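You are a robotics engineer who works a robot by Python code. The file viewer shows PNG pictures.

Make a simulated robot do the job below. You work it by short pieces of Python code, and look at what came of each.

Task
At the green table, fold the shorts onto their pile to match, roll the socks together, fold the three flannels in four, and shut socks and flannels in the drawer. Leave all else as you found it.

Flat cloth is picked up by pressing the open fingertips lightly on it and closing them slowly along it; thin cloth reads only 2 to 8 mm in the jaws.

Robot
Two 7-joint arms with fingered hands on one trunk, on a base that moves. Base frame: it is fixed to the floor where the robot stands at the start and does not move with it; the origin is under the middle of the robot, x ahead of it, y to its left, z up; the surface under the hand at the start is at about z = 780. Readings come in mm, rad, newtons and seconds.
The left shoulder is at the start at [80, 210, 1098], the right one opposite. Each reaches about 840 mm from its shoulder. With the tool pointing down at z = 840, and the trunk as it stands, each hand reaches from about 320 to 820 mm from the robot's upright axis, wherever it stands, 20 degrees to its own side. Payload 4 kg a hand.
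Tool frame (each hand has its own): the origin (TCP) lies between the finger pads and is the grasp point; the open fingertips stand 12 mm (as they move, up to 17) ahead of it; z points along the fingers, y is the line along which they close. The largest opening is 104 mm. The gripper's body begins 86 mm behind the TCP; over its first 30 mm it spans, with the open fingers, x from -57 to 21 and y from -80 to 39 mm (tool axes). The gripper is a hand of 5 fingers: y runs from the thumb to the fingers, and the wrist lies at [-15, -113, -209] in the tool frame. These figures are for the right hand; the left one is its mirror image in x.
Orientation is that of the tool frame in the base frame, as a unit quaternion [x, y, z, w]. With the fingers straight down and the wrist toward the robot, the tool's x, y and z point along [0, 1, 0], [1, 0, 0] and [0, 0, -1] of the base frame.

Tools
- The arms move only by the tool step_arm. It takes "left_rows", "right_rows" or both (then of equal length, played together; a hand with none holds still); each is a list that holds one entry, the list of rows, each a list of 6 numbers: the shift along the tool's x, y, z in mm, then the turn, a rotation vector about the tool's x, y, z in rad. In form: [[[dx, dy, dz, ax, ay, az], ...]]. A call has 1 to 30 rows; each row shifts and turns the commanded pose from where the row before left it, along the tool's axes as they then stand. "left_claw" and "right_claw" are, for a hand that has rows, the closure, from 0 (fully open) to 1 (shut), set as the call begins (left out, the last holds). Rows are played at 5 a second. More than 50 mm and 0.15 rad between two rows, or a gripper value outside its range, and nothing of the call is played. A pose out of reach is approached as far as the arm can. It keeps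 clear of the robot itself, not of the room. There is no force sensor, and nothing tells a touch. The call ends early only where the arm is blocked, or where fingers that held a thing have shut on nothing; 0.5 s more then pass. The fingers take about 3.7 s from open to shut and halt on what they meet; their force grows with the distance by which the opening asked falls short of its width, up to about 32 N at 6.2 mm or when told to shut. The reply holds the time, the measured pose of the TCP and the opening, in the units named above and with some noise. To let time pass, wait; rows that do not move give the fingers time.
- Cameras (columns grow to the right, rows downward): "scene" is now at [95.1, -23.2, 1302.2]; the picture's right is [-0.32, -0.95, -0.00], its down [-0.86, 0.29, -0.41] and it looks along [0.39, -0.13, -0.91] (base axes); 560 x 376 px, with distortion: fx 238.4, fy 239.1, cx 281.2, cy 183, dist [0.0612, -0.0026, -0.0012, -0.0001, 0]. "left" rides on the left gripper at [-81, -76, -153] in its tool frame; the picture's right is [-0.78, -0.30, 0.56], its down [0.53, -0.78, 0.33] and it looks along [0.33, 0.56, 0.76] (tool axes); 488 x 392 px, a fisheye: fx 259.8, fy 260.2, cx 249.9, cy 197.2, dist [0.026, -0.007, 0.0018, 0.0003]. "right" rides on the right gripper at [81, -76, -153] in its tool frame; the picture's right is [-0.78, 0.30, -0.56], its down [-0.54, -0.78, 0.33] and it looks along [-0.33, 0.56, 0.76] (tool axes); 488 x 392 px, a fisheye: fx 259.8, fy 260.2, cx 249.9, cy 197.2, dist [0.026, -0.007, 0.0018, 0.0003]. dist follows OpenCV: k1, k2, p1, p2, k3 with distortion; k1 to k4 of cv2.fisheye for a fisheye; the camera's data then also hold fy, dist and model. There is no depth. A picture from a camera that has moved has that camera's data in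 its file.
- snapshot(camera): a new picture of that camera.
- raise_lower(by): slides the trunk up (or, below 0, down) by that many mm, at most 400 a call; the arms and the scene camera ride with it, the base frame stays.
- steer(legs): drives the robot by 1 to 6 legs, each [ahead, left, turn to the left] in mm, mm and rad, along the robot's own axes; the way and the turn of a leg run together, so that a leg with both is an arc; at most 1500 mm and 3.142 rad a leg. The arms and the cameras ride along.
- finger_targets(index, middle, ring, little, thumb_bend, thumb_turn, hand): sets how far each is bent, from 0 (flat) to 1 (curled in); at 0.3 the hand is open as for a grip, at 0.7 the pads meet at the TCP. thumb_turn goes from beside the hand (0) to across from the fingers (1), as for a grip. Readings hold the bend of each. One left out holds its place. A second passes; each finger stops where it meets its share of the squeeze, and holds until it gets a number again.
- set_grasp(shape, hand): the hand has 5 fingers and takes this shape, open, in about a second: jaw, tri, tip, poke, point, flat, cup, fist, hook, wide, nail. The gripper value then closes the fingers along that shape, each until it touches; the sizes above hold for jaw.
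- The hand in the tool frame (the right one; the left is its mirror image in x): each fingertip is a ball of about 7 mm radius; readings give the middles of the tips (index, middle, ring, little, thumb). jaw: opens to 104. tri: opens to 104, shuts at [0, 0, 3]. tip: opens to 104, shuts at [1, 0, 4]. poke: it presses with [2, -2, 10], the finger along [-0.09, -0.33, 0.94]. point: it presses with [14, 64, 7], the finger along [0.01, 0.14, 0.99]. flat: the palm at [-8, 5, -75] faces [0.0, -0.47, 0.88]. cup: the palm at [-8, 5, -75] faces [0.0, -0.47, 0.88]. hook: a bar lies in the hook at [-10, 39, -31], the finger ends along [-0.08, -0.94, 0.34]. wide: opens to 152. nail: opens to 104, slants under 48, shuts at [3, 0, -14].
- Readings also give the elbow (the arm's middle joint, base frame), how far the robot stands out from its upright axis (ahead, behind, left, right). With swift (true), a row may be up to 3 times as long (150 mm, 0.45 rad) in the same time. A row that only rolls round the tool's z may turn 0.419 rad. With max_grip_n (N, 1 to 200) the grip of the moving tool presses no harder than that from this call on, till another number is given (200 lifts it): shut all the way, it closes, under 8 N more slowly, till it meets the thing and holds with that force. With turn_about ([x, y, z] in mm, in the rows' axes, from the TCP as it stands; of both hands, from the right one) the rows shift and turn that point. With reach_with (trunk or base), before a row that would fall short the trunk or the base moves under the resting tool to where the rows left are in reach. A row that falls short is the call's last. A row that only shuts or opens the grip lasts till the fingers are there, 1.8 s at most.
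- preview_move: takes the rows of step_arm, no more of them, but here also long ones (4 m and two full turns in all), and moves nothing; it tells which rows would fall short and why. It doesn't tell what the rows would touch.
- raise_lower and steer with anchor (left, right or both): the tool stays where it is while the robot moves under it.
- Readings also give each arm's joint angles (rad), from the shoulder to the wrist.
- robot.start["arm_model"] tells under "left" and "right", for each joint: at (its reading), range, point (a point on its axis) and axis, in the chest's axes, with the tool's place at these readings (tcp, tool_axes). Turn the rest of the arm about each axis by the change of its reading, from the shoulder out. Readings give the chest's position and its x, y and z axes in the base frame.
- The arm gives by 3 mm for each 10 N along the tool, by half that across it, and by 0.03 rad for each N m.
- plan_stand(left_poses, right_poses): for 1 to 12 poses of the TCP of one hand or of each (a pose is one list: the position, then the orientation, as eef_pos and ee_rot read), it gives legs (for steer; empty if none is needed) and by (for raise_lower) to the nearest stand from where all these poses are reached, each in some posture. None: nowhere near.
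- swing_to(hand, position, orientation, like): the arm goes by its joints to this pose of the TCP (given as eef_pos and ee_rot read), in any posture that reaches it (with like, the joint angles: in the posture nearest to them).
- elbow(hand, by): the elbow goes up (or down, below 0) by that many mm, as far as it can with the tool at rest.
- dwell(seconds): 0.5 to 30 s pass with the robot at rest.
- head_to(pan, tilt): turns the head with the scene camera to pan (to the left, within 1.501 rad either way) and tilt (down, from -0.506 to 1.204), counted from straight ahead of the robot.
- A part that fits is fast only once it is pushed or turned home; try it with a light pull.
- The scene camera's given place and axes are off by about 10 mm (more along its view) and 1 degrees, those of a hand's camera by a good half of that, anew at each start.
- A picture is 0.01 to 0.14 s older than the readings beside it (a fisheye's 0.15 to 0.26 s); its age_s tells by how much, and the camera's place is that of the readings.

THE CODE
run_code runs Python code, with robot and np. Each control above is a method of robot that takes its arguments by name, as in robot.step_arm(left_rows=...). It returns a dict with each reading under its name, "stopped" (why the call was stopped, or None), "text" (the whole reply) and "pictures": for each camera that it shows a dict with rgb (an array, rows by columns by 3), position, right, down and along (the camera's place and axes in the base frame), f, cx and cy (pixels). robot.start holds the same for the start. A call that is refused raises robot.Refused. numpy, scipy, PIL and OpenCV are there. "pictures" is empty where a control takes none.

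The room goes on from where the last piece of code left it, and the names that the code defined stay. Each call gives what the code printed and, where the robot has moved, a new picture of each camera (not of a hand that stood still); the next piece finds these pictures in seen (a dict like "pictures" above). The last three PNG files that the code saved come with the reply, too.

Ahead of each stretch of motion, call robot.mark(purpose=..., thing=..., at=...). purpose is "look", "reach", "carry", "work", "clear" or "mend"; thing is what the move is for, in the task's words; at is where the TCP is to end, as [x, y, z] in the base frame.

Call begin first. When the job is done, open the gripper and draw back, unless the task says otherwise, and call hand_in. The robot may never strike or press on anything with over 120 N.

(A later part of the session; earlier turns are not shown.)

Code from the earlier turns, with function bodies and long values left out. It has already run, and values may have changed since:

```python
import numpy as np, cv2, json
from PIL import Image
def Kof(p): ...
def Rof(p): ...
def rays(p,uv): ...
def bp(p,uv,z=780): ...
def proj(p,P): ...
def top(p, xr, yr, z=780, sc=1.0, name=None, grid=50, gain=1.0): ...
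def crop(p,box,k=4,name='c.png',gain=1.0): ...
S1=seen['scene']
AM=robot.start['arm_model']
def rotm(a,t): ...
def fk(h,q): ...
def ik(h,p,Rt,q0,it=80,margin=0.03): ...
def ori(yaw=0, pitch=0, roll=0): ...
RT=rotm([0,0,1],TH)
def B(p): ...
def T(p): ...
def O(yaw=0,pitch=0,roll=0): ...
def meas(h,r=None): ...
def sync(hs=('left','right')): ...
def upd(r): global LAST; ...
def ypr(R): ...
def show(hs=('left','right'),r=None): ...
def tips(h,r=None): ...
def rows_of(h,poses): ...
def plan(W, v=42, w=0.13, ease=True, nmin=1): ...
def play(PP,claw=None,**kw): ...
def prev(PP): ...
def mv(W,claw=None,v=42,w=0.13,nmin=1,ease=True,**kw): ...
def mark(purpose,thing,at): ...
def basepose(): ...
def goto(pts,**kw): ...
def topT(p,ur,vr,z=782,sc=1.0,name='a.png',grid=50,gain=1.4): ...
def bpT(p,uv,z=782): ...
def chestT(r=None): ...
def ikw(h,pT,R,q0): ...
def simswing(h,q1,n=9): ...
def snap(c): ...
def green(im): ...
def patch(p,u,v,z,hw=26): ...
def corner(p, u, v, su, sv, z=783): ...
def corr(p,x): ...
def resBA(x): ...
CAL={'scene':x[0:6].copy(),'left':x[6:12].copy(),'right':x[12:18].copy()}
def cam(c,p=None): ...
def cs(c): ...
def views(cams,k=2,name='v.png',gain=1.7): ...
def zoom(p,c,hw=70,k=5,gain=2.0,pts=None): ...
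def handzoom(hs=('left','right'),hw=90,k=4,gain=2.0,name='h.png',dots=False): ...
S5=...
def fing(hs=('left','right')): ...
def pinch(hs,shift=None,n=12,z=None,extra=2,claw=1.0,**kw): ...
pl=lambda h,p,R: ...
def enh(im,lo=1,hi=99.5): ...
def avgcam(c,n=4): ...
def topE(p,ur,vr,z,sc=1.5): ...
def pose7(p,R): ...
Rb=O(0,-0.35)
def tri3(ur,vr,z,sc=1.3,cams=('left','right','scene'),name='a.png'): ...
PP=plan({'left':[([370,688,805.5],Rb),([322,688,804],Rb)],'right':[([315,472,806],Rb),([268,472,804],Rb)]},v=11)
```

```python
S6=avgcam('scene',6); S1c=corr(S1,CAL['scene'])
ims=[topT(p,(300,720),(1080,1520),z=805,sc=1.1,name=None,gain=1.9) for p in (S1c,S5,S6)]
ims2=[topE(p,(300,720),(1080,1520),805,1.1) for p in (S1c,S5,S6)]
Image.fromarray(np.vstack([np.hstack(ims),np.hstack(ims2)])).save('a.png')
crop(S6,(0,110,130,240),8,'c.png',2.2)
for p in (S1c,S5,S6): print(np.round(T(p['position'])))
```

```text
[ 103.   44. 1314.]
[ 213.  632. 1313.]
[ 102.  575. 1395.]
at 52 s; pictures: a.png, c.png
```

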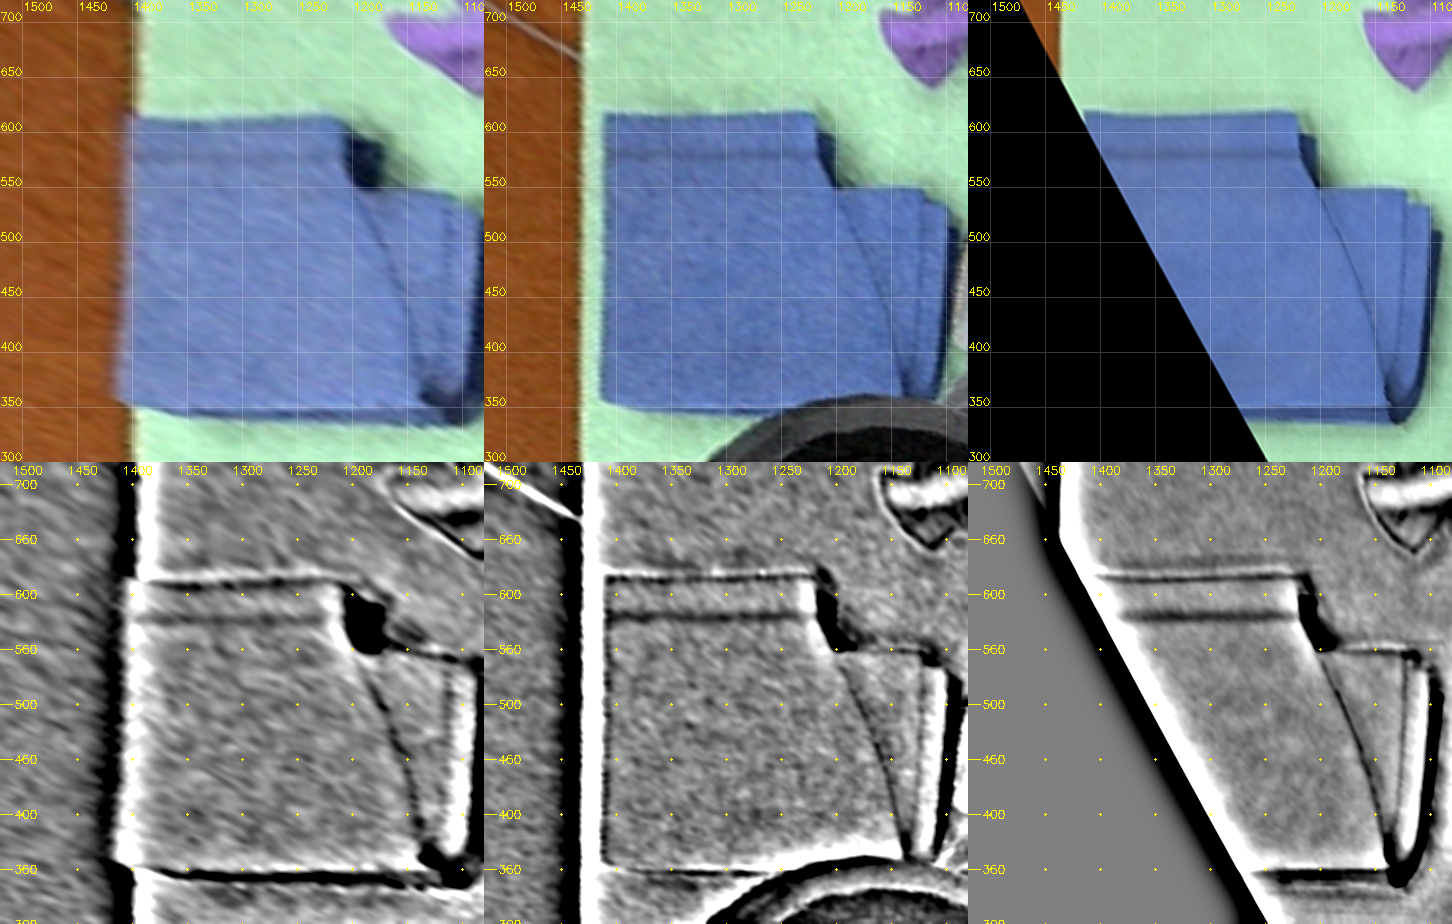

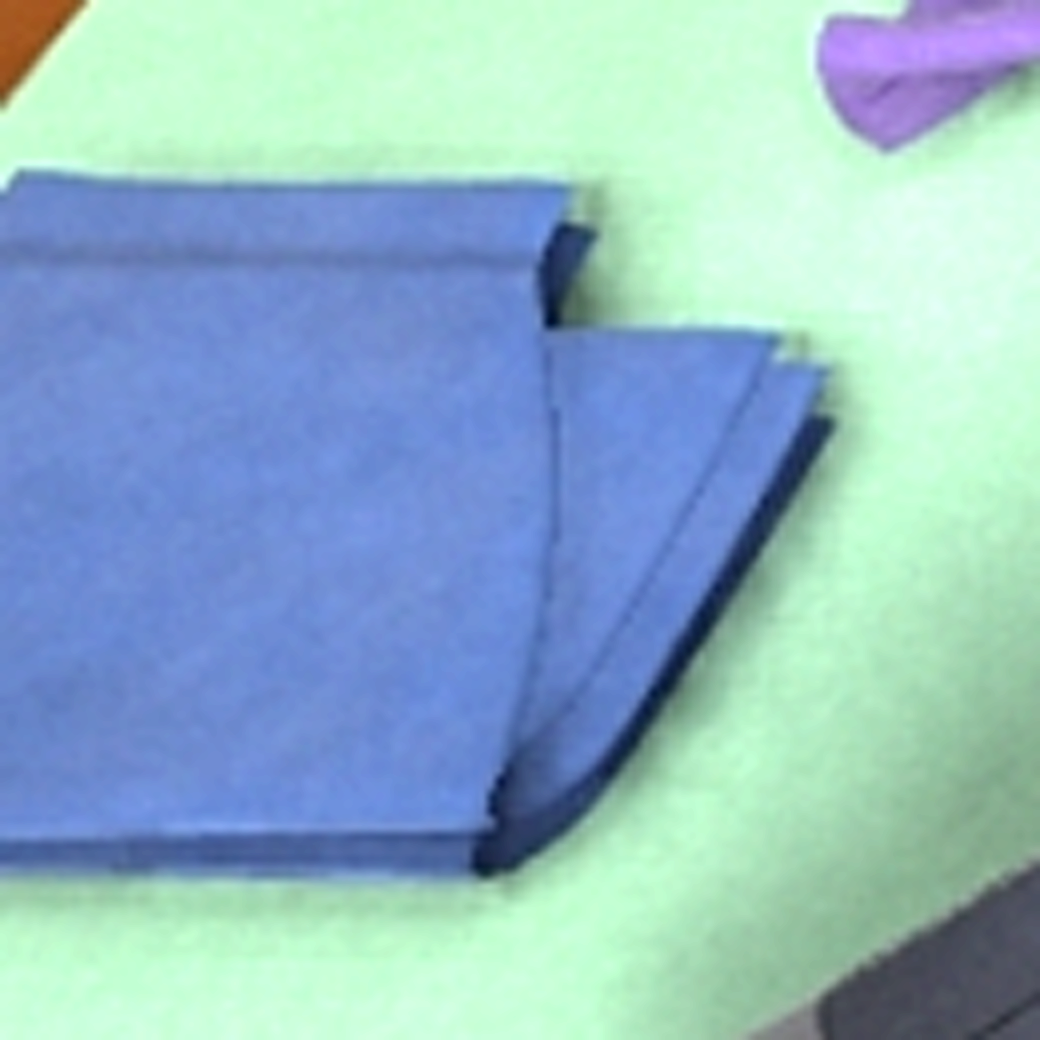

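```python
RG=np.array(AM['right']['range'])
SEEDS=[[1.1,0.9,-1.0,1.9,0.8,-1.6,0.3],[0.5,0.9,-1.3,1.5,0.5,-1.3,0.8],[0.3,1.3,-1.6,1.5,1.2,-0.9,1.2],[1.0,0.5,-1.4,2.0,0.2,-1.4,-0.3],[0.3,0.8,-0.9,1.6,0.7,-1.5,-0.6],[1.2,1.3,-1.8,2.1,1.0,-0.9,1.5]]
def best(h,pT,R,base,cz):
    A=rotm([0,0,1],base[2]); c=np.array([base[0],base[1],cz]); out=None
    for s in SEEDS:
        q,e,pts=ik(h,A.T@(np.array(pT)-c),A.T@RT.T@R,s,it=40)
        if e>1: continue
        m=np.min(np.minimum(q-RG[:,0],RG[:,1]-q)); el=pts[3]
        # crude body clearance of elbow and forearm
        cl=min(np.hypot(max(abs(p[0])-60,0),max(abs(p[1])-110,0)) for p in [el,(el+pts[5])/2,pts[5]])
        sc=min(m,0.35)+min(cl,150)/500
        if out is None or sc>out[0]: out=(sc,round(m,2),int(cl),np.round(q,2),np.round(A@el+c))
    return out
for base in [(60,1000,-0.45),(60,1050,-0.6),(40,950,-0.3),(20,1000,-0.6),(80,1080,-0.8)]:
    print(base)
    for h,p,R in [('left',[570,790,795],O(-1.85)),('right',[430,790,795],O(-1.2)),('left',[570,600,795],O(-1.85)),('right',[430,600,795],O(-1.2))]:
        print('  ',h,p,best(h,p,R,base,1187))
```

```text
(60, 1000, -0.45)
   left [570, 790, 795] (0.6499999999999999, np.float64(0.88), 311, array([ 0.36,  0.95, -1.19,  1.  ,  1.39, -1.12, -1.  ]), array([ 463., 1154., 1007.]))
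   right [430, 790, 795] (np.float64(0.6067610948967888), np.float64(0.31), 271, array([ 0.06,  1.26, -1.94,  1.56,  0.8 , -1.7 ,  2.42]), array([ 281.,  622., 1102.]))
   left [570, 600, 795] None
   right [430, 600, 795] (0.6499999999999999, np.float64(0.38), 241, array([ 0.65,  0.55, -1.23,  1.6 , -0.11, -1.62,  1.31]), array([ 91., 635., 928.]))
(60, 1050, -0.6)
   left [570, 790, 795] (0.6499999999999999, np.float64(0.91), 315, array([ 0.45,  0.94, -1.18,  1.03,  1.35, -1.1 , -0.93]), array([ 482., 1164., 1004.]))
   right [430, 790, 795] (0.6499999999999999, np.float64(0.36), 289, array([ 0.06,  1.21, -1.86,  1.49,  0.68, -1.64,  2.2 ]), array([ 219.,  646., 1086.]))
   left [570, 600, 795] None
   right [430, 600, 795] (0.6499999999999999, np.float64(0.51), 264, array([ 0.46,  0.69, -1.16,  1.4 ,  0.01, -1.5 ,  1.27]), array([ 81., 663., 952.]))
(40, 950, -0.3)
   left [570, 790, 795] (0.6499999999999999, np.float64(0.82), 311, array([ 0.23,  1.01, -1.16,  0.85,  1.48, -1.17, -1.16]), array([ 427., 1129., 1020.]))
   right [430, 790, 795] (0.6499999999999999, np.float64(0.36), 277, array([-0.04,  1.43, -2.11,  1.53,  1.09, -1.58,  2.64]), array([ 337.,  634., 1157.]))
   left [570, 600, 795] None
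   right [430, 600, 795] (0.6499999999999999, np.float64(0.46), 324, array([ 0.68,  1.25, -1.99,  1.68,  0.62, -1.54,  2.14]), array([ 197.,  478., 1102.]))
(20, 1000, -0.6)
   left [570, 790, 795] (0.6499999999999999, np.float64(0.83), 321, array([ 0.57,  0.94, -1.15,  0.99,  1.39, -1.17, -1.07]), array([ 442., 1140., 1004.]))
   right [430, 790, 795] (0.6499999999999999, np.float64(0.37), 294, array([-0.17,  1.21, -1.78,  1.27,  0.74, -1.64,  2.19]), array([ 216.,  649., 1087.]))
   left [570, 600, 795] None
   right [430, 600, 795] (0.6499999999999999, np.float64(0.46), 263, array([ 0.23,  0.75, -1.12,  1.29,  0.03, -1.55,  1.4 ]), array([ 87., 624., 963.]))
(80, 1080, -0.8)
   left [570, 790, 795] (0.6499999999999999, np.float64(0.89), 311, array([ 0.73,  0.84, -1.21,  1.23,  1.22, -1.11, -0.8 ]), array([ 506., 1174.,  982.]))
   right [430, 790, 795] (0.6499999999999999, np.float64(0.46), 281, array([-0.07,  1.22, -1.85,  1.41,  0.67, -1.55,  2.08]), array([ 184.,  675., 1091.]))
   left [570, 600, 795] (np.float64(0.32999999999999996), np.float64(0.03), 308, array([-0.13,  1.24, -0.91,  0.06,  1.5 , -0.92, -1.16]), array([ 466.,  957., 1078.]))
   right [430, 600, 795] (0.6499999999999999, np.float64(0.61), 272, array([ 0.23,  0.8 , -1.13,  1.23,  0.1 , -1.39,  1.23]), array([ 76., 689., 973.]))
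at 52 s; pictures: none, as the robot has not moved
```

```python
for base in [(90,900,-0.3),(90,850,-0.2),(70,900,-0.4),(60,820,-0.1)]:
    print(base)
    for v in (790,650,520):
        for h,p,R in [('left',[570,v,795],O(-1.7)),('right',[430,v,795],O(-1.05))]:
            b=best(h,p,R,base,1187); print('  ',h,p,None if b is None else (float(b[1]),b[2],b[3].tolist(),b[4].tolist()))
```

```text
(90, 900, -0.3)
   left [570, 790, 795] (0.86, 302, [0.55, 0.84, -1.29, 1.31, 1.27, -1.14, -0.86], [435.0, 1151.0, 982.0])
   right [430, 790, 795] (0.26, 203, [-0.16, 1.41, -2.12, 1.66, 1.06, -1.64, 2.75], [396.0, 620.0, 1150.0])
   left [570, 650, 795] (0.86, 294, [0.04, 1.0, -1.18, 0.9, 1.33, -0.98, -0.77], [471.0, 1032.0, 1018.0])
   right [430, 650, 795] (0.26, 140, [0.77, 0.13, -1.4, 1.88, -0.51, -1.74, 1.26], [103.0, 637.0, 890.0])
   left [570, 520, 795] None
   right [430, 520, 795] (0.48, 176, [1.32, 0.25, -1.55, 1.87, -0.29, -1.52, 0.98], [80.0, 604.0, 897.0])
(90, 850, -0.2)
   left [570, 790, 795] (0.82, 304, [0.54, 0.84, -1.29, 1.3, 1.32, -1.19, -0.96], [410.0, 1133.0, 984.0])
   right [430, 790, 795] (0.23, 198, [-0.18, 1.3, -1.99, 1.6, 1.03, -1.77, 2.78], [416.0, 607.0, 1115.0])
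   left [570, 650, 795] (0.92, 294, [0.05, 0.98, -1.2, 0.95, 1.36, -1.02, -0.84], [454.0, 1024.0, 1015.0])
   right [430, 650, 795] (0.31, 226, [0.34, 1.31, -2.15, 1.89, 0.78, -1.7, 2.63], [367.0, 465.0, 1123.0])
   left [570, 520, 795] (0.1, 263, [-0.55, 1.22, -0.98, 0.14, 1.54, -0.92, -1.11], [423.0, 864.0, 1074.0])
   right [430, 520, 795] (0.35, 262, [1.11, 0.99, -2.03, 1.97, 0.25, -1.65, 1.91], [173.0, 378.0, 1031.0])
(70, 900, -0.4)
   left [570, 790, 795] (0.83, 305, [0.69, 0.82, -1.28, 1.33, 1.26, -1.17, -0.89], [425.0, 1144.0, 978.0])
   right [430, 790, 795] (0.37, 214, [-0.28, 1.45, -2.13, 1.53, 1.1, -1.56, 2.63], [355.0, 624.0, 1161.0])
   left [570, 650, 795] (0.91, 303, [0.19, 0.98, -1.18, 0.94, 1.32, -1.0, -0.78], [467.0, 1031.0, 1013.0])
   right [430, 650, 795] (0.34, 269, [0.35, 1.19, -1.97, 1.74, 0.59, -1.67, 2.24], [253.0, 471.0, 1084.0])
   left [570, 520, 795] None
   right [430, 520, 795] (0.44, 221, [0.87, 0.44, -1.35, 1.73, -0.16, -1.56, 1.15], [79.0, 553.0, 914.0])
(60, 820, -0.1)
   left [570, 790, 795] (0.8, 309, [0.38, 0.93, -1.23, 1.09, 1.43, -1.21, -1.11], [380.0, 1107.0, 1002.0])
   right [430, 790, 795] (0.24, 232, [-0.17, 1.32, -1.98, 1.5, 1.08, -1.76, 2.76], [410.0, 608.0, 1120.0])
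   left [570, 650, 795] (0.71, 292, [-0.07, 1.05, -1.15, 0.75, 1.47, -1.05, -1.03], [414.0, 996.0, 1030.0])
   right [430, 650, 795] (0.21, 246, [0.41, 1.2, -2.03, 1.83, 0.71, -1.8, 2.56], [355.0, 452.0, 1087.0])
   left [570, 520, 795] None
   right [430, 520, 795] (0.35, 268, [1.0, 1.13, -2.08, 1.94, 0.41, -1.65, 2.14], [226.0, 350.0, 1070.0])
at 52 s; pictures: none, as the robot has not moved
```

```python
def rel(pT,R,base):
    # the pose to take now so that after driving to base the tool stands at pT,R
    u,v,a=basepose(); d=rotm([0,0,1],a-base[2])
    return d@(np.array(pT,float)-[base[0],base[1],0])+[u,v,0], RT@d@RT.T@R
bs=(70,930,-0.45)
pL,RL=rel([590,810,870],O(-1.75),bs); pR,RR=rel([415,795,870],O(-1.05),bs); print(pL,pR)
PP=plan({'left':[([335,690,840],O(-0.1,-0.3)),(pL,RL)],'right':[([280,478,840],O(-0.05,-0.3)),(pR,RR)]})
if prev(PP):
    mark('reach','shorts',[430,795,795])
    play(PP,{'left':0.55,'right':0.55}); show()
    goto([bs]); show()
    tri3((270,650),(450,900),786,sc=1.2)
```

```text
[517.9909543  698.53503943 870.        ] [366.64145629 609.40968135 870.        ]
every row is in reach
left tcp [517.7 698.1 871.2] ypr [-1.304  0.004 -0.   ] d_cmd [-0.3 -0.5  1.2] w 47.3 elbow [ 254.  978. 1033.] q [ 0.74  1.04 -1.31  1.38  1.46 -1.23 -0.82]
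right tcp [366.  609.2 870.5] ypr [-0.602 -0.005  0.003] d_cmd [-0.6 -0.2  0.5] w 47.3 elbow [ 356.  373. 1083.] q [-0.08  1.2  -1.66  1.73  0.74 -2.01  2.34]
t 56.0 chest [  -1.6  583.1 1188.3] hd -0.003 out [590.0, 270.0, 470.0, 280.0]
left tcp [587.8 802.  871.1] ypr [-1.751e+00  6.000e-03  1.000e-03] d_cmd [0. 0. 0.] w 47.3 elbow [ 470. 1168. 1033.] q [ 0.74  1.04 -1.31  1.38  1.46 -1.23 -0.82]
right tcp [412.5 787.7 870.2] ypr [-1.049 -0.005  0.003] d_cmd [0. 0. 0.] w 47.3 elbow [ 301.  579. 1083.] q [-0.08  1.2  -1.66  1.73  0.74 -2.01  2.34]
t 58.8 chest [  69.7  923.  1188.3] hd -0.45 out [590.0, 270.0, 480.0, 280.0]
at 59 s; pictures: scene, right, left, a.png
```

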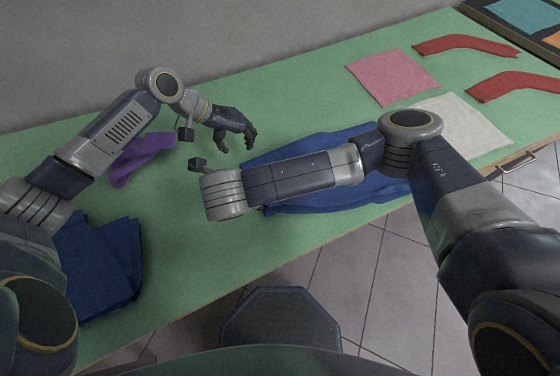

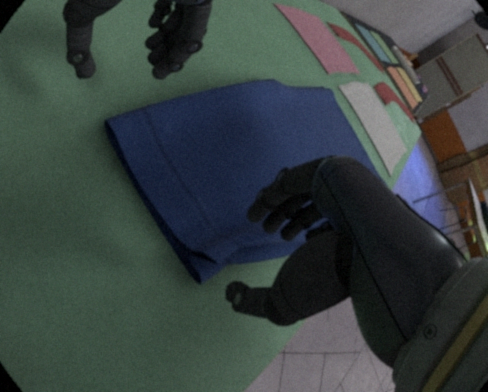

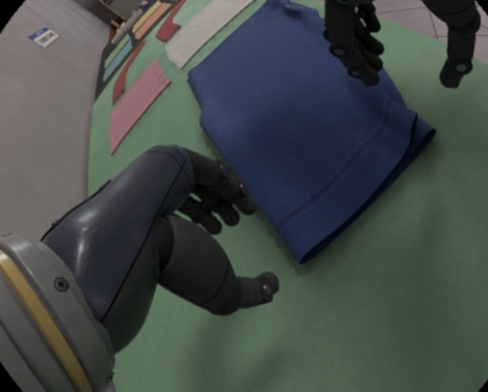

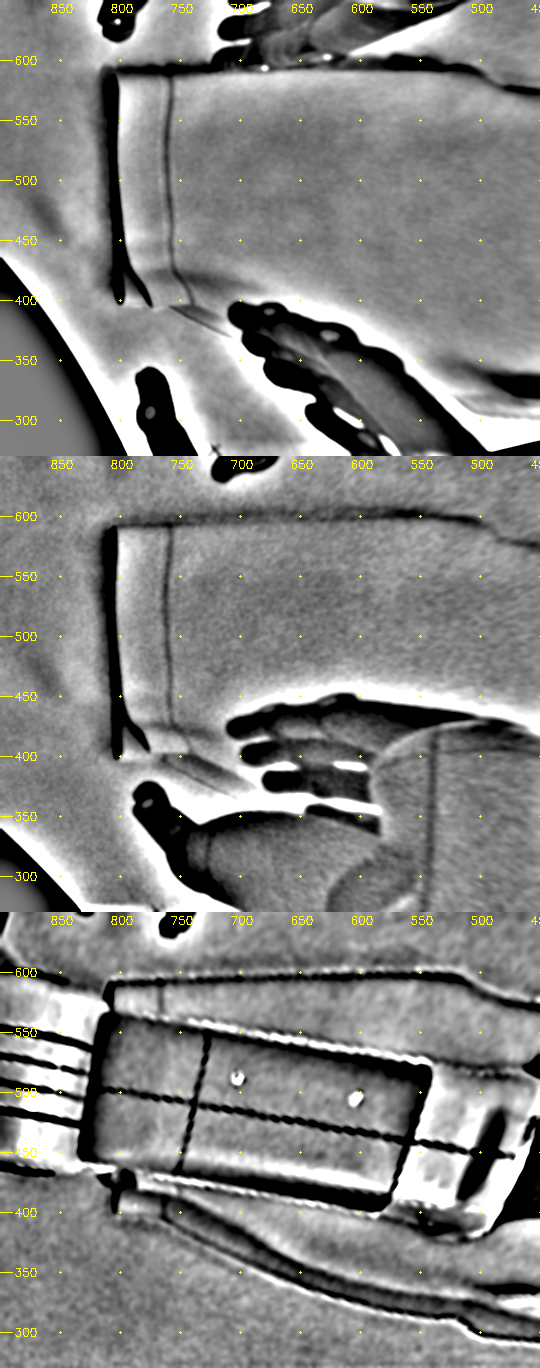

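```python
La,Ra,Sa=avgcam('left',6),avgcam('right',6),avgcam('scene',6)
def zz(p,P,hw=50,k=7,gain=2.6): return zoom(p,proj(p,B(P))[0],hw,k,gain)
Image.fromarray(np.hstack([zz(La,[420,790,790]),zz(Ra,[420,790,790])])).save('a.png')
Image.fromarray(np.hstack([zz(La,[320,380,790],35,10),zz(Sa,[320,420,790],50,7)])).save('b.png')
```

```text
at 59 s; pictures: a.png, b.png
```

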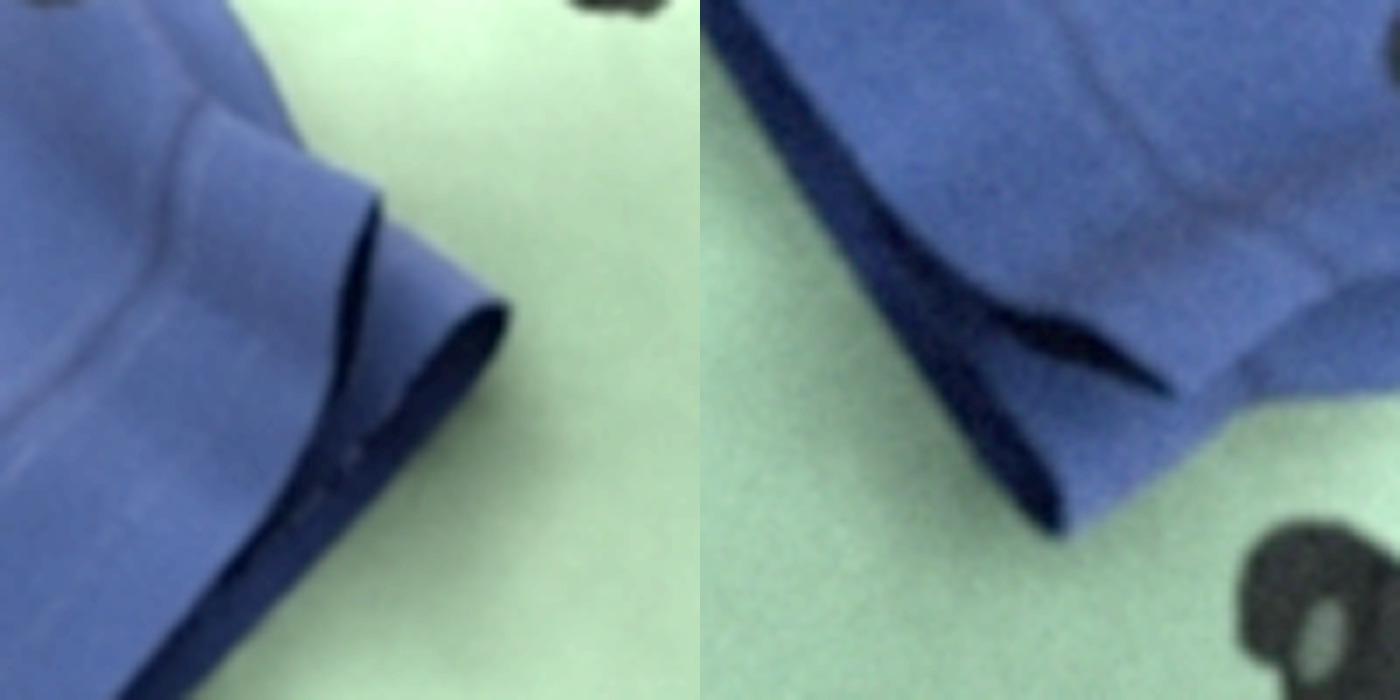

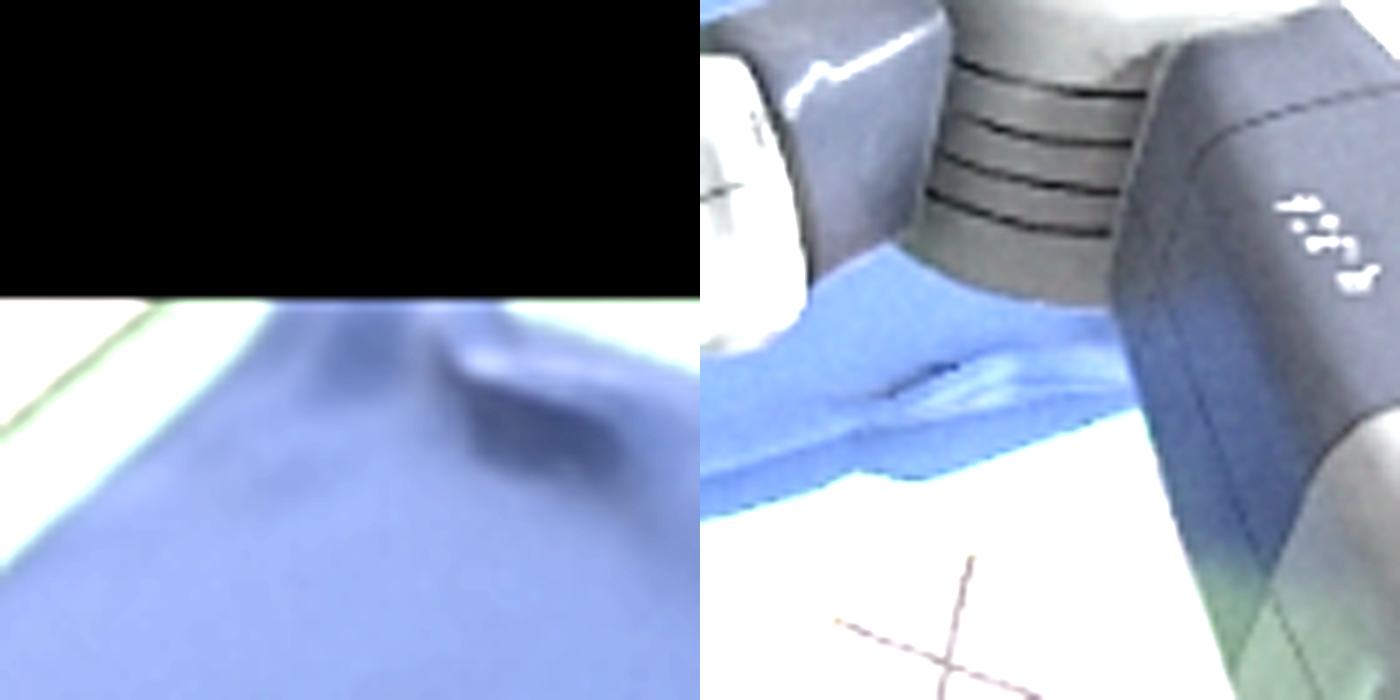

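```python
def unz(p,P,xy,hw=50,k=7):
    c=np.round(proj(p,B(P))[0]); return c+np.array(xy)/k-hw-0.5
def triang(obs):
    A=np.zeros((3,3)); b=np.zeros(3)
    for p,uv in obs:
        d=rays(p,[uv])[0]; M=np.eye(3)-np.outer(d,d); A+=M; b+=M@p['position']
    X=np.linalg.solve(A,b); return np.round(T(X),1),[round(float(np.linalg.norm(proj(p,X)[0]-uv)),1) for p,uv in obs]
P0=[420,790,790]
print(triang([(La,unz(La,P0,(510,305))),(Ra,unz(Ra,P0,(365,535)))]))
print(triang([(La,unz(La,P0,(382,195))),(Ra,unz(Ra,P0,(480,400)))]))
print(triang([(La,(302,264)),(Ra,(106,122))]))
print(bpT(La,[(302,264),(330,245),(360,215),(390,187)],782).round())
```

```text
(array([397.8, 802.3, 788.1]), [0.6, 0.6])
(array([407.3, 786.7, 810.1]), [0.5, 0.5])
(array([583.7, 809.7, 794. ]), [1.2, 1.1])
[[587. 807. 782.]
 [553. 810. 782.]
 [513. 807. 782.]
 [473. 807. 782.]]
at 59 s; pictures: none, as the robot has not moved
```

```python
def tcp_for_thumb(th,yaw,half): return np.array([th[0]+half*np.cos(yaw),th[1]+half*np.sin(yaw)])
yL,yR=-2.03,-0.98
gL=tcp_for_thumb((577,814),yL,27.5); gR=tcp_for_thumb((416,812),yR,27.5); print(gL,gR)
PP=plan({'left':[([gL[0]+2,gL[1]+4,815],O(yL,0.1)),([*gL,792.5],O(yL,0.13))],'right':[([gR[0]-2,gR[1]+4,815],O(yR,0.1)),([*gR,792.5],O(yR,0.13))]},v=16,w=0.09)
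if prev(PP):
    mark('reach','shorts',[*gR,793])
    play(PP,{'left':0.61,'right':0.61}); show(); fing(); handzoom(gain=2.4,hw=70,k=5)
```

```text
[564.81105357 789.34884212] [431.31812004 789.16132231]
every row is in reach
left tcp [564.2 789.7 796. ] ypr [-2.03e+00  1.25e-01 -1.00e-03] d_cmd [-0.6  0.4  3.5] w 41.1 elbow [ 451. 1143.  998.] q [ 0.65  0.9  -1.29  1.13  1.6  -1.25 -1.33]
right tcp [430.9 790.2 796. ] ypr [-0.978  0.125  0.003] d_cmd [-0.4  1.   3.5] w 40.8 elbow [ 315.  612. 1083.] q [-0.2   1.19 -1.92  1.53  0.67 -1.81  2.43]
t 60.7 chest [  67.6  923.2 1188.9] hd -0.45 out [570.0, 270.0, 440.0, 280.0]
left bend [0.55, 0.55, 0.54, 0.55, 0.54, 1.0] tips(tool) [[-6.4, 26.7, 4.3], [11.0, 27.3, 4.0], [-0.6, -27.8, 2.4]] tipz [795.1 795.4 798.7 790.2]
right bend [0.55, 0.54, 0.54, 0.54, 0.55, 1.0] tips(tool) [[6.5, 27.3, 4.2], [-11.1, 27.0, 4.6], [-0.1, -27.8, 2.1]] tipz [795.2 794.8 799.4 790.5]
at 61 s; pictures: scene, right, left, h.png
```

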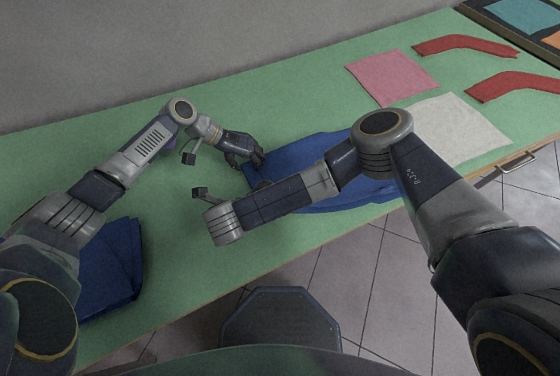

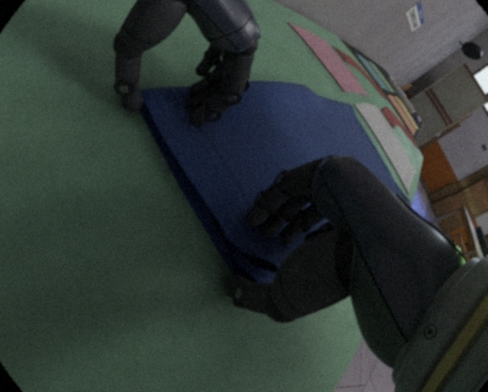

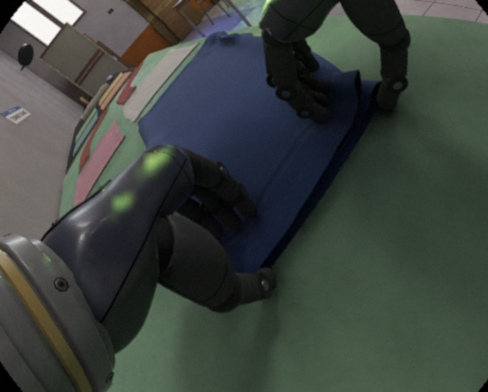

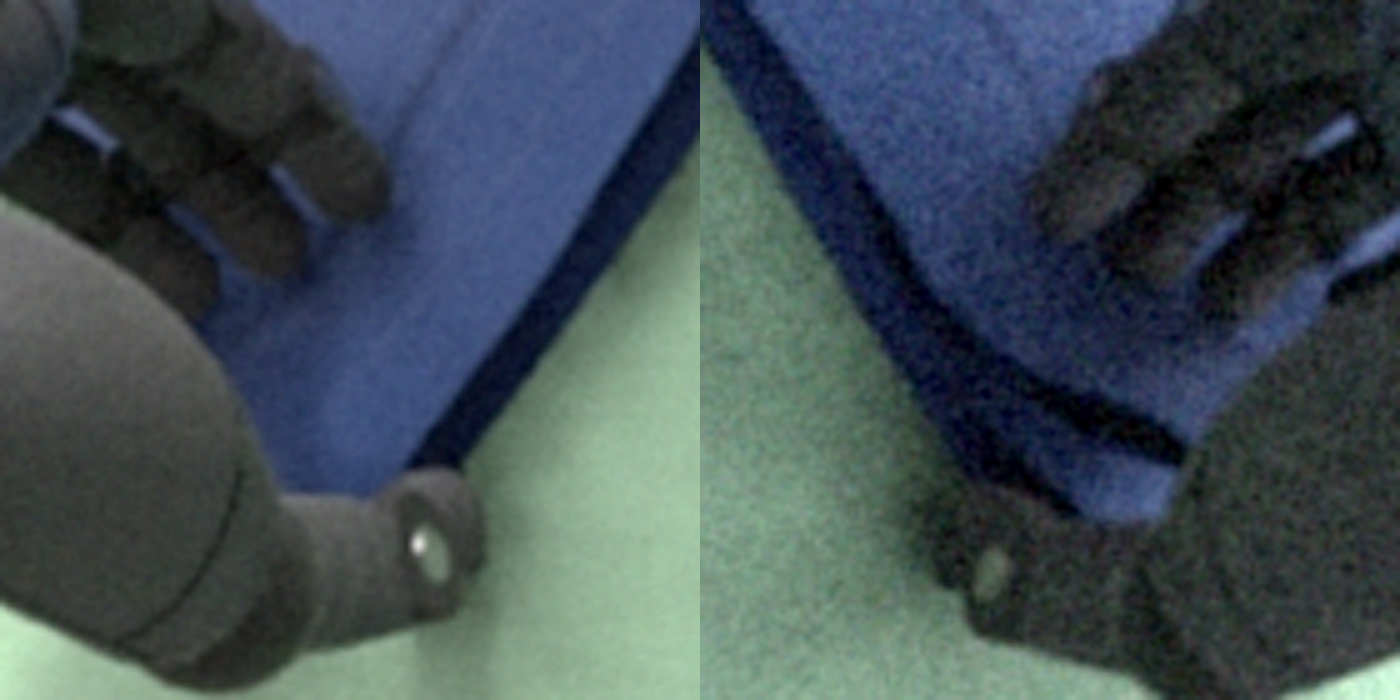

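```python
mark('work','shorts',[*gR,793])
PP={'left':[(B([*gL,793]),O(yL,0.19)),(B([*gL,793]),O(yL,0.23))],'right':[(B([*gR,793]),O(yR,0.19)),(B([*gR,793]),O(yR,0.23))]}
play(PP); fing()
def closing(spec,n=8,extra=2):
    PP={}
    for h,(g,yaw,sh,z0,z1,p0,p1) in spec.items():
        d=np.array([np.cos(yaw),np.sin(yaw)]); PP[h]=[]
        for i in range(n+extra):
            s=min(1,(i+1)/n); PP[h].append((B([*(g+d*sh*s),z0+(z1-z0)*s]),O(yaw,p0+(p1-p0)*s**2)))
    return PP
play(closing({'left':(gL,yL,14,793,792.5,0.23,0.4),'right':(gR,yR,14,793,792.5,0.23,0.4)}),{'left':1,'right':1}); show(); fing()
views([avgcam('left',3),avgcam('right',3)],k=1.6,gain=2.2); handzoom(gain=2.6,hw=70,k=5)
```

```text
left bend [0.54, 0.54, 0.54, 0.55, 0.55, 1.0] tips(tool) [[-6.4, 26.7, 4.3], [11.0, 27.3, 4.0], [-0.6, -27.8, 2.4]] tipz [801.  801.5 804.9 790.8]
right bend [0.54, 0.54, 0.54, 0.54, 0.54, 1.0] tips(tool) [[5.7, 26.7, 5.2], [-11.1, 27.0, 4.6], [-0.1, -27.8, 2.1]] tipz [799.2 799.7 804.2 790.5]
left tcp [558.6 776.  797. ] ypr [-2.031  0.402  0.004] d_cmd [ 0.  -0.8  4.5] w 0.0 elbow [ 433. 1139.  976.] q [ 0.66  0.81 -1.19  1.    1.81 -1.29 -1.58]
right tcp [440.3 778.1 796.3] ypr [-0.976  0.407  0.006] d_cmd [1.2 0.6 3.8] w 0.0 elbow [ 323.  655. 1079.] q [-0.35  1.17 -2.04  1.41  0.58 -1.95  2.53]
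t 64.0 chest [  68.1  923.6 1188.4] hd -0.45 out [570.0, 270.0, 430.0, 290.0]
left bend [0.69, 0.7, 0.71, 0.72, 0.68, 1.0] tips(tool) [[-5.8, 5.4, 5.1], [7.5, 4.7, 5.0], [-1.4, -10.2, 3.1]] tipz [794.4 794.3 795.8 790.1]
right bend [0.69, 0.71, 0.72, 0.72, 0.68, 1.0] tips(tool) [[6.5, 3.0, 3.7], [-13.3, 4.0, 4.6], [-0.2, -8.9, 1.3]] tipz [794.1 793.6 795.9 791.6]
at 64 s; pictures: scene, right, left, v.png, h.png
```

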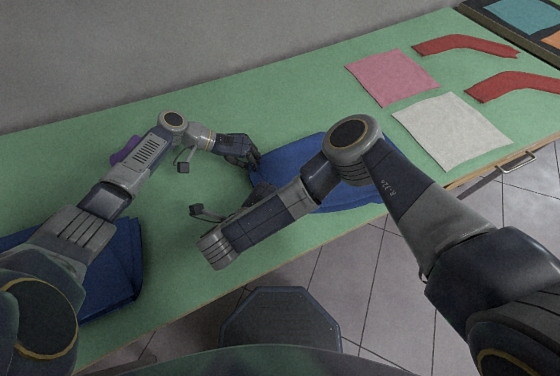

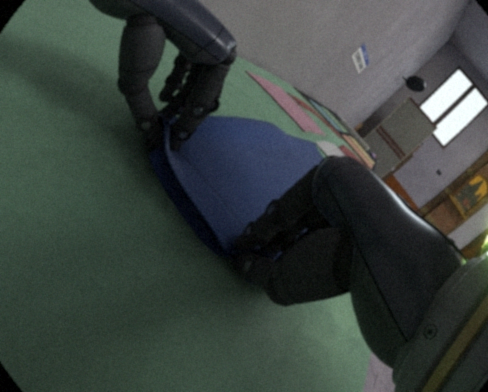

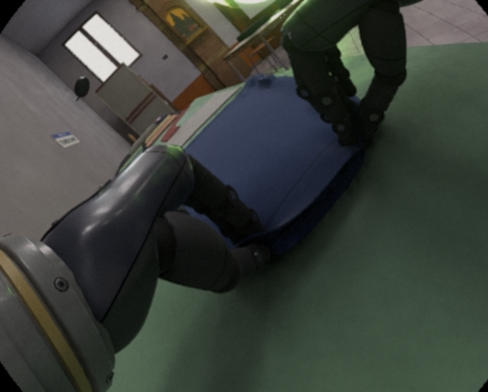

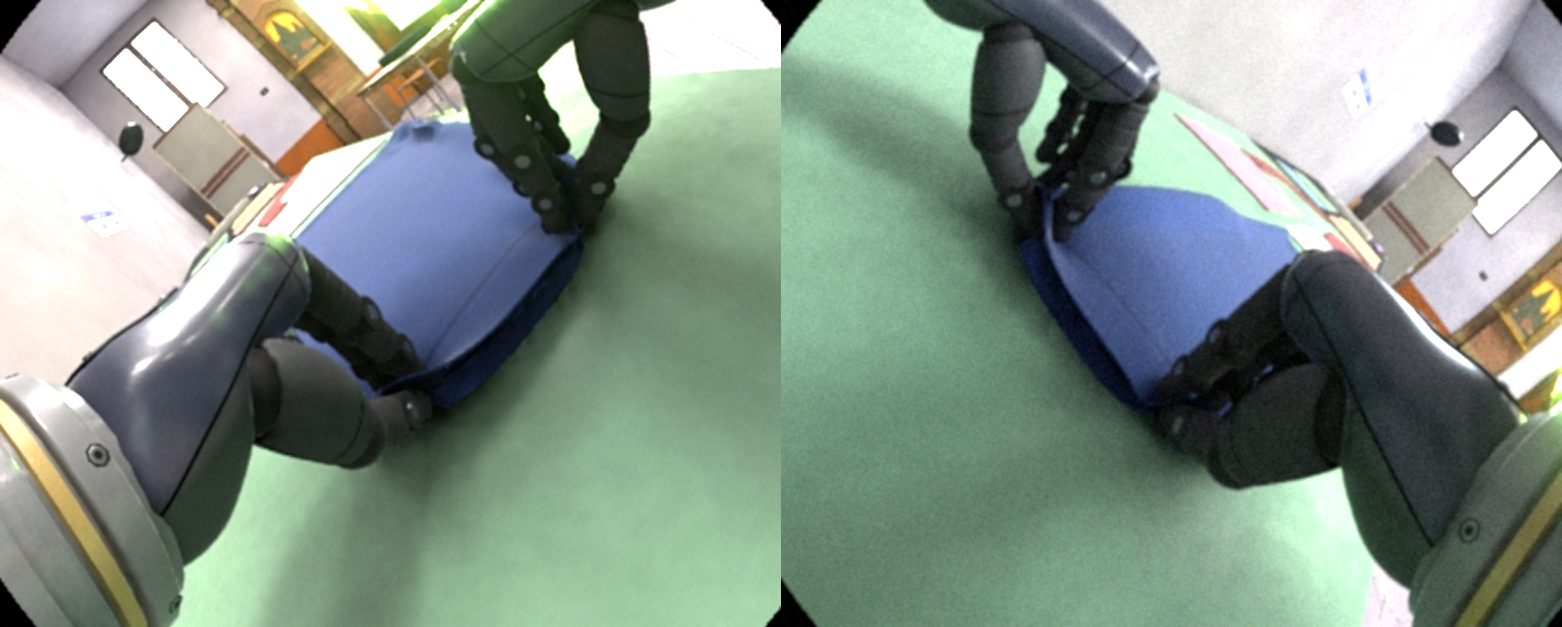

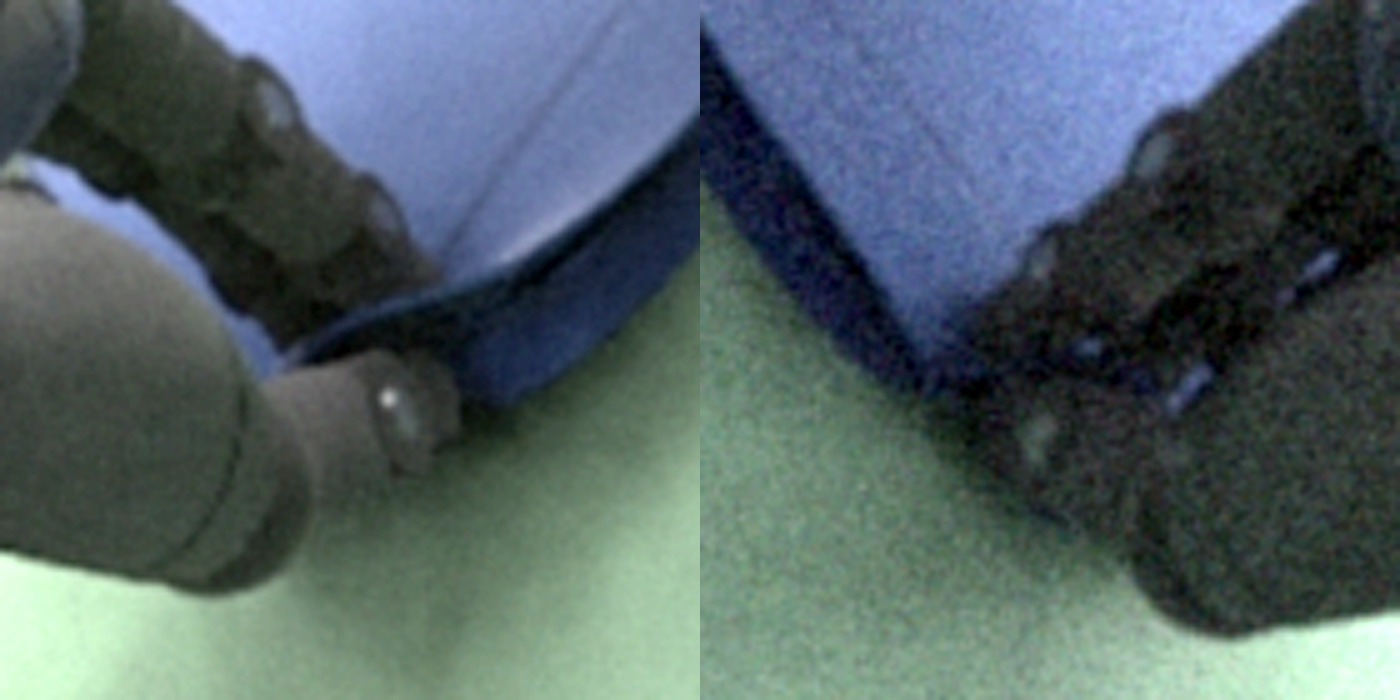

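```python
mark('work','shorts',[436,755,860])
PP=plan({'left':[([560,772,820],O(yL,0.3)),([563,755,860],O(yL,0.2))],'right':[([438,774,820],O(yR,0.3)),([435,757,860],O(yR,0.2))]},v=18)
if prev(PP):
    play(PP); show()
    views([avgcam('left',3),avgcam('right',3)],k=1.6,gain=2.2)
```

```text
every row is in reach
left tcp [560.1 753.6 860.4] ypr [-2.029  0.197 -0.006] d_cmd [-2.9 -1.4  0.4] w 0.0 elbow [ 470. 1131. 1018.] q [ 0.59  0.98 -1.23  1.18  1.68 -1.27 -1.21]
right tcp [435.4 756.4 860.3] ypr [-0.979  0.201  0.002] d_cmd [ 0.4 -0.6  0.3] w 0.0 elbow [ 321.  590. 1137.] q [-0.14  1.37 -1.94  1.7   0.78 -1.9   2.44]
t 65.9 chest [  69.5  922.1 1188.9] hd -0.45 out [580.0, 270.0, 440.0, 280.0]
at 66 s; pictures: scene, right, left, v.png
```

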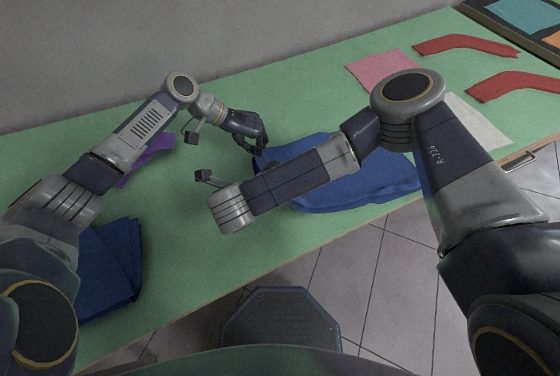

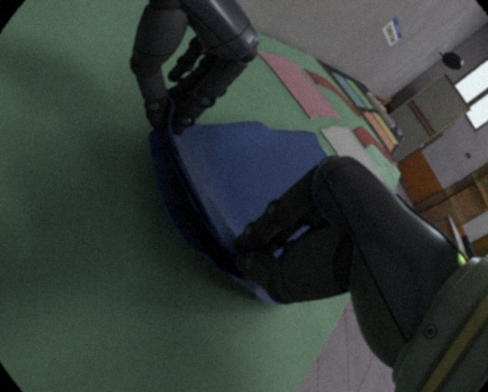

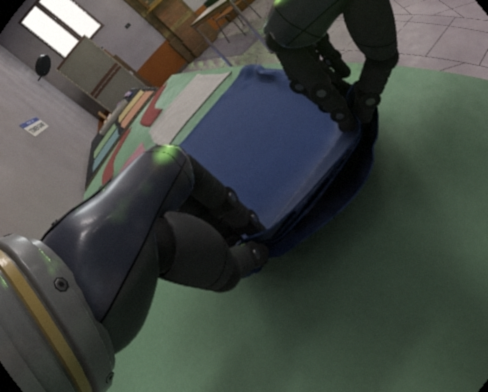

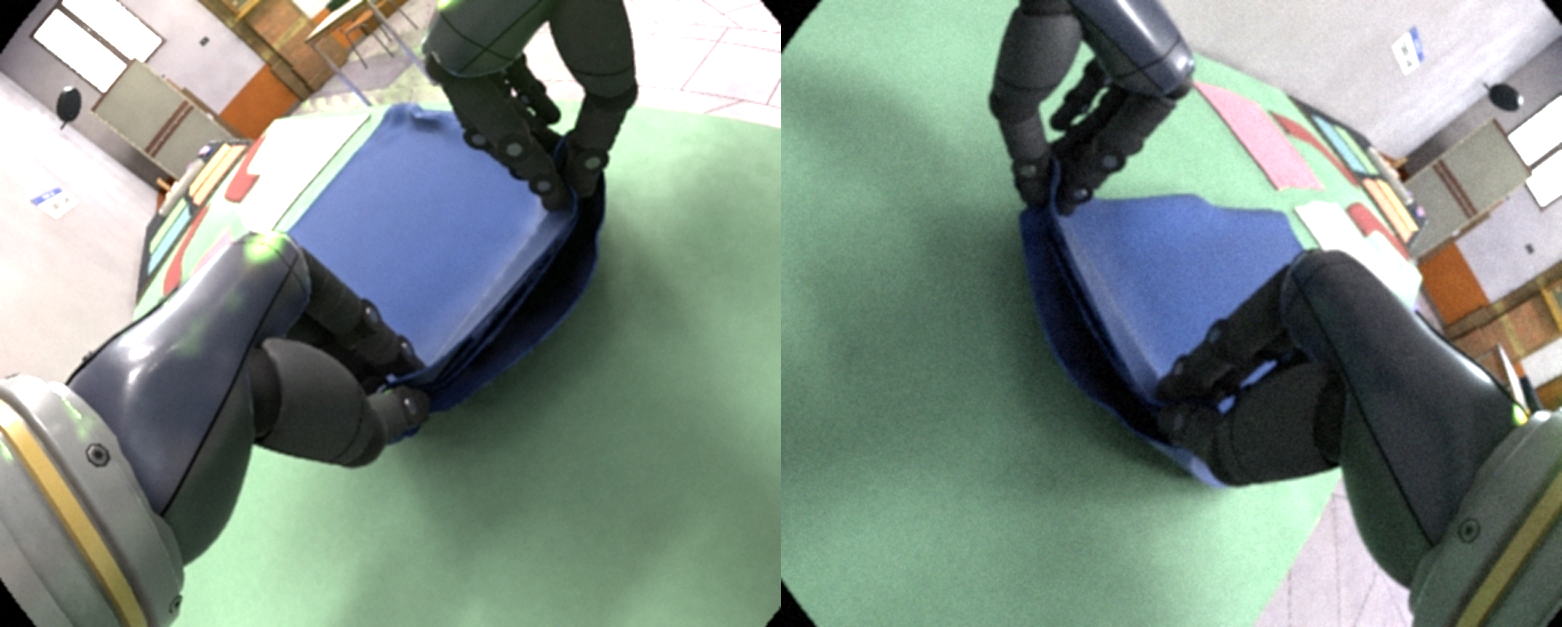

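```python
mark('work','shorts',[432,322,815])
PP=plan({'left':[([564,725,905],O(yL,0.05)),([564,680,940],O(yL,-0.1))],'right':[([434,727,905],O(yR,0.05)),([434,682,940],O(yR,-0.1))]},v=28)
if prev(PP):
    play(PP)
    goto([(70,660,-0.45)]); show()
    PP=plan({'left':[([565,365,895],O(yL+.1,-0.35)),([565,333,850],O(yL+.15,-0.5)),([565,326,822],O(yL+.15,-0.55))],'right':[([433,365,895],O(yR-.05,-0.35)),([432,333,850],O(yR-.1,-0.5)),([432,326,822],O(yR-.1,-0.55))]},v=22,w=0.1)
    if prev(PP):
        play(PP); show()
    views([avgcam('left',3),avgcam('right',3)],k=1.6,gain=2.2)
    topT(avgcam('scene',3),(250,700),(150,700),z=790,sc=1.6,gain=1.9)
```

```text
every row is in reach
left tcp [560.6 417.5 939.8] ypr [-2.034 -0.103 -0.004] d_cmd [0. 0. 0.] w 0.0 elbow [ 517.  776. 1112.] q [ 0.24  1.34 -1.26  1.03  1.62 -1.35 -0.87]
right tcp [435.2 420.3 940.7] ypr [-0.978 -0.096  0.006] d_cmd [0. 0. 0.] w 0.0 elbow [ 250.  218. 1206.] q [ 0.31  1.62 -1.71  1.87  1.1  -1.69  2.09]
t 70.2 chest [  69.3  660.1 1187.2] hd -0.448 out [620.0, 270.0, 370.0, 380.0]
left hand would fall short: row 7, 8, 9 (row 7: joint 4 at its end (1 is at the shoulder); short by 10.0 mm and 0.035 rad; no clear posture reaches the last pose from here; it does with the base 71.0 mm ahead and -71.0 to the left; it does with the tool turned by [-0.471, -0.157, -0.192] rad about the base axes; with reach_with the robot looks for a place from which the rows are in reach)
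at 70 s; pictures: scene, right, left, v.png, a.png
```

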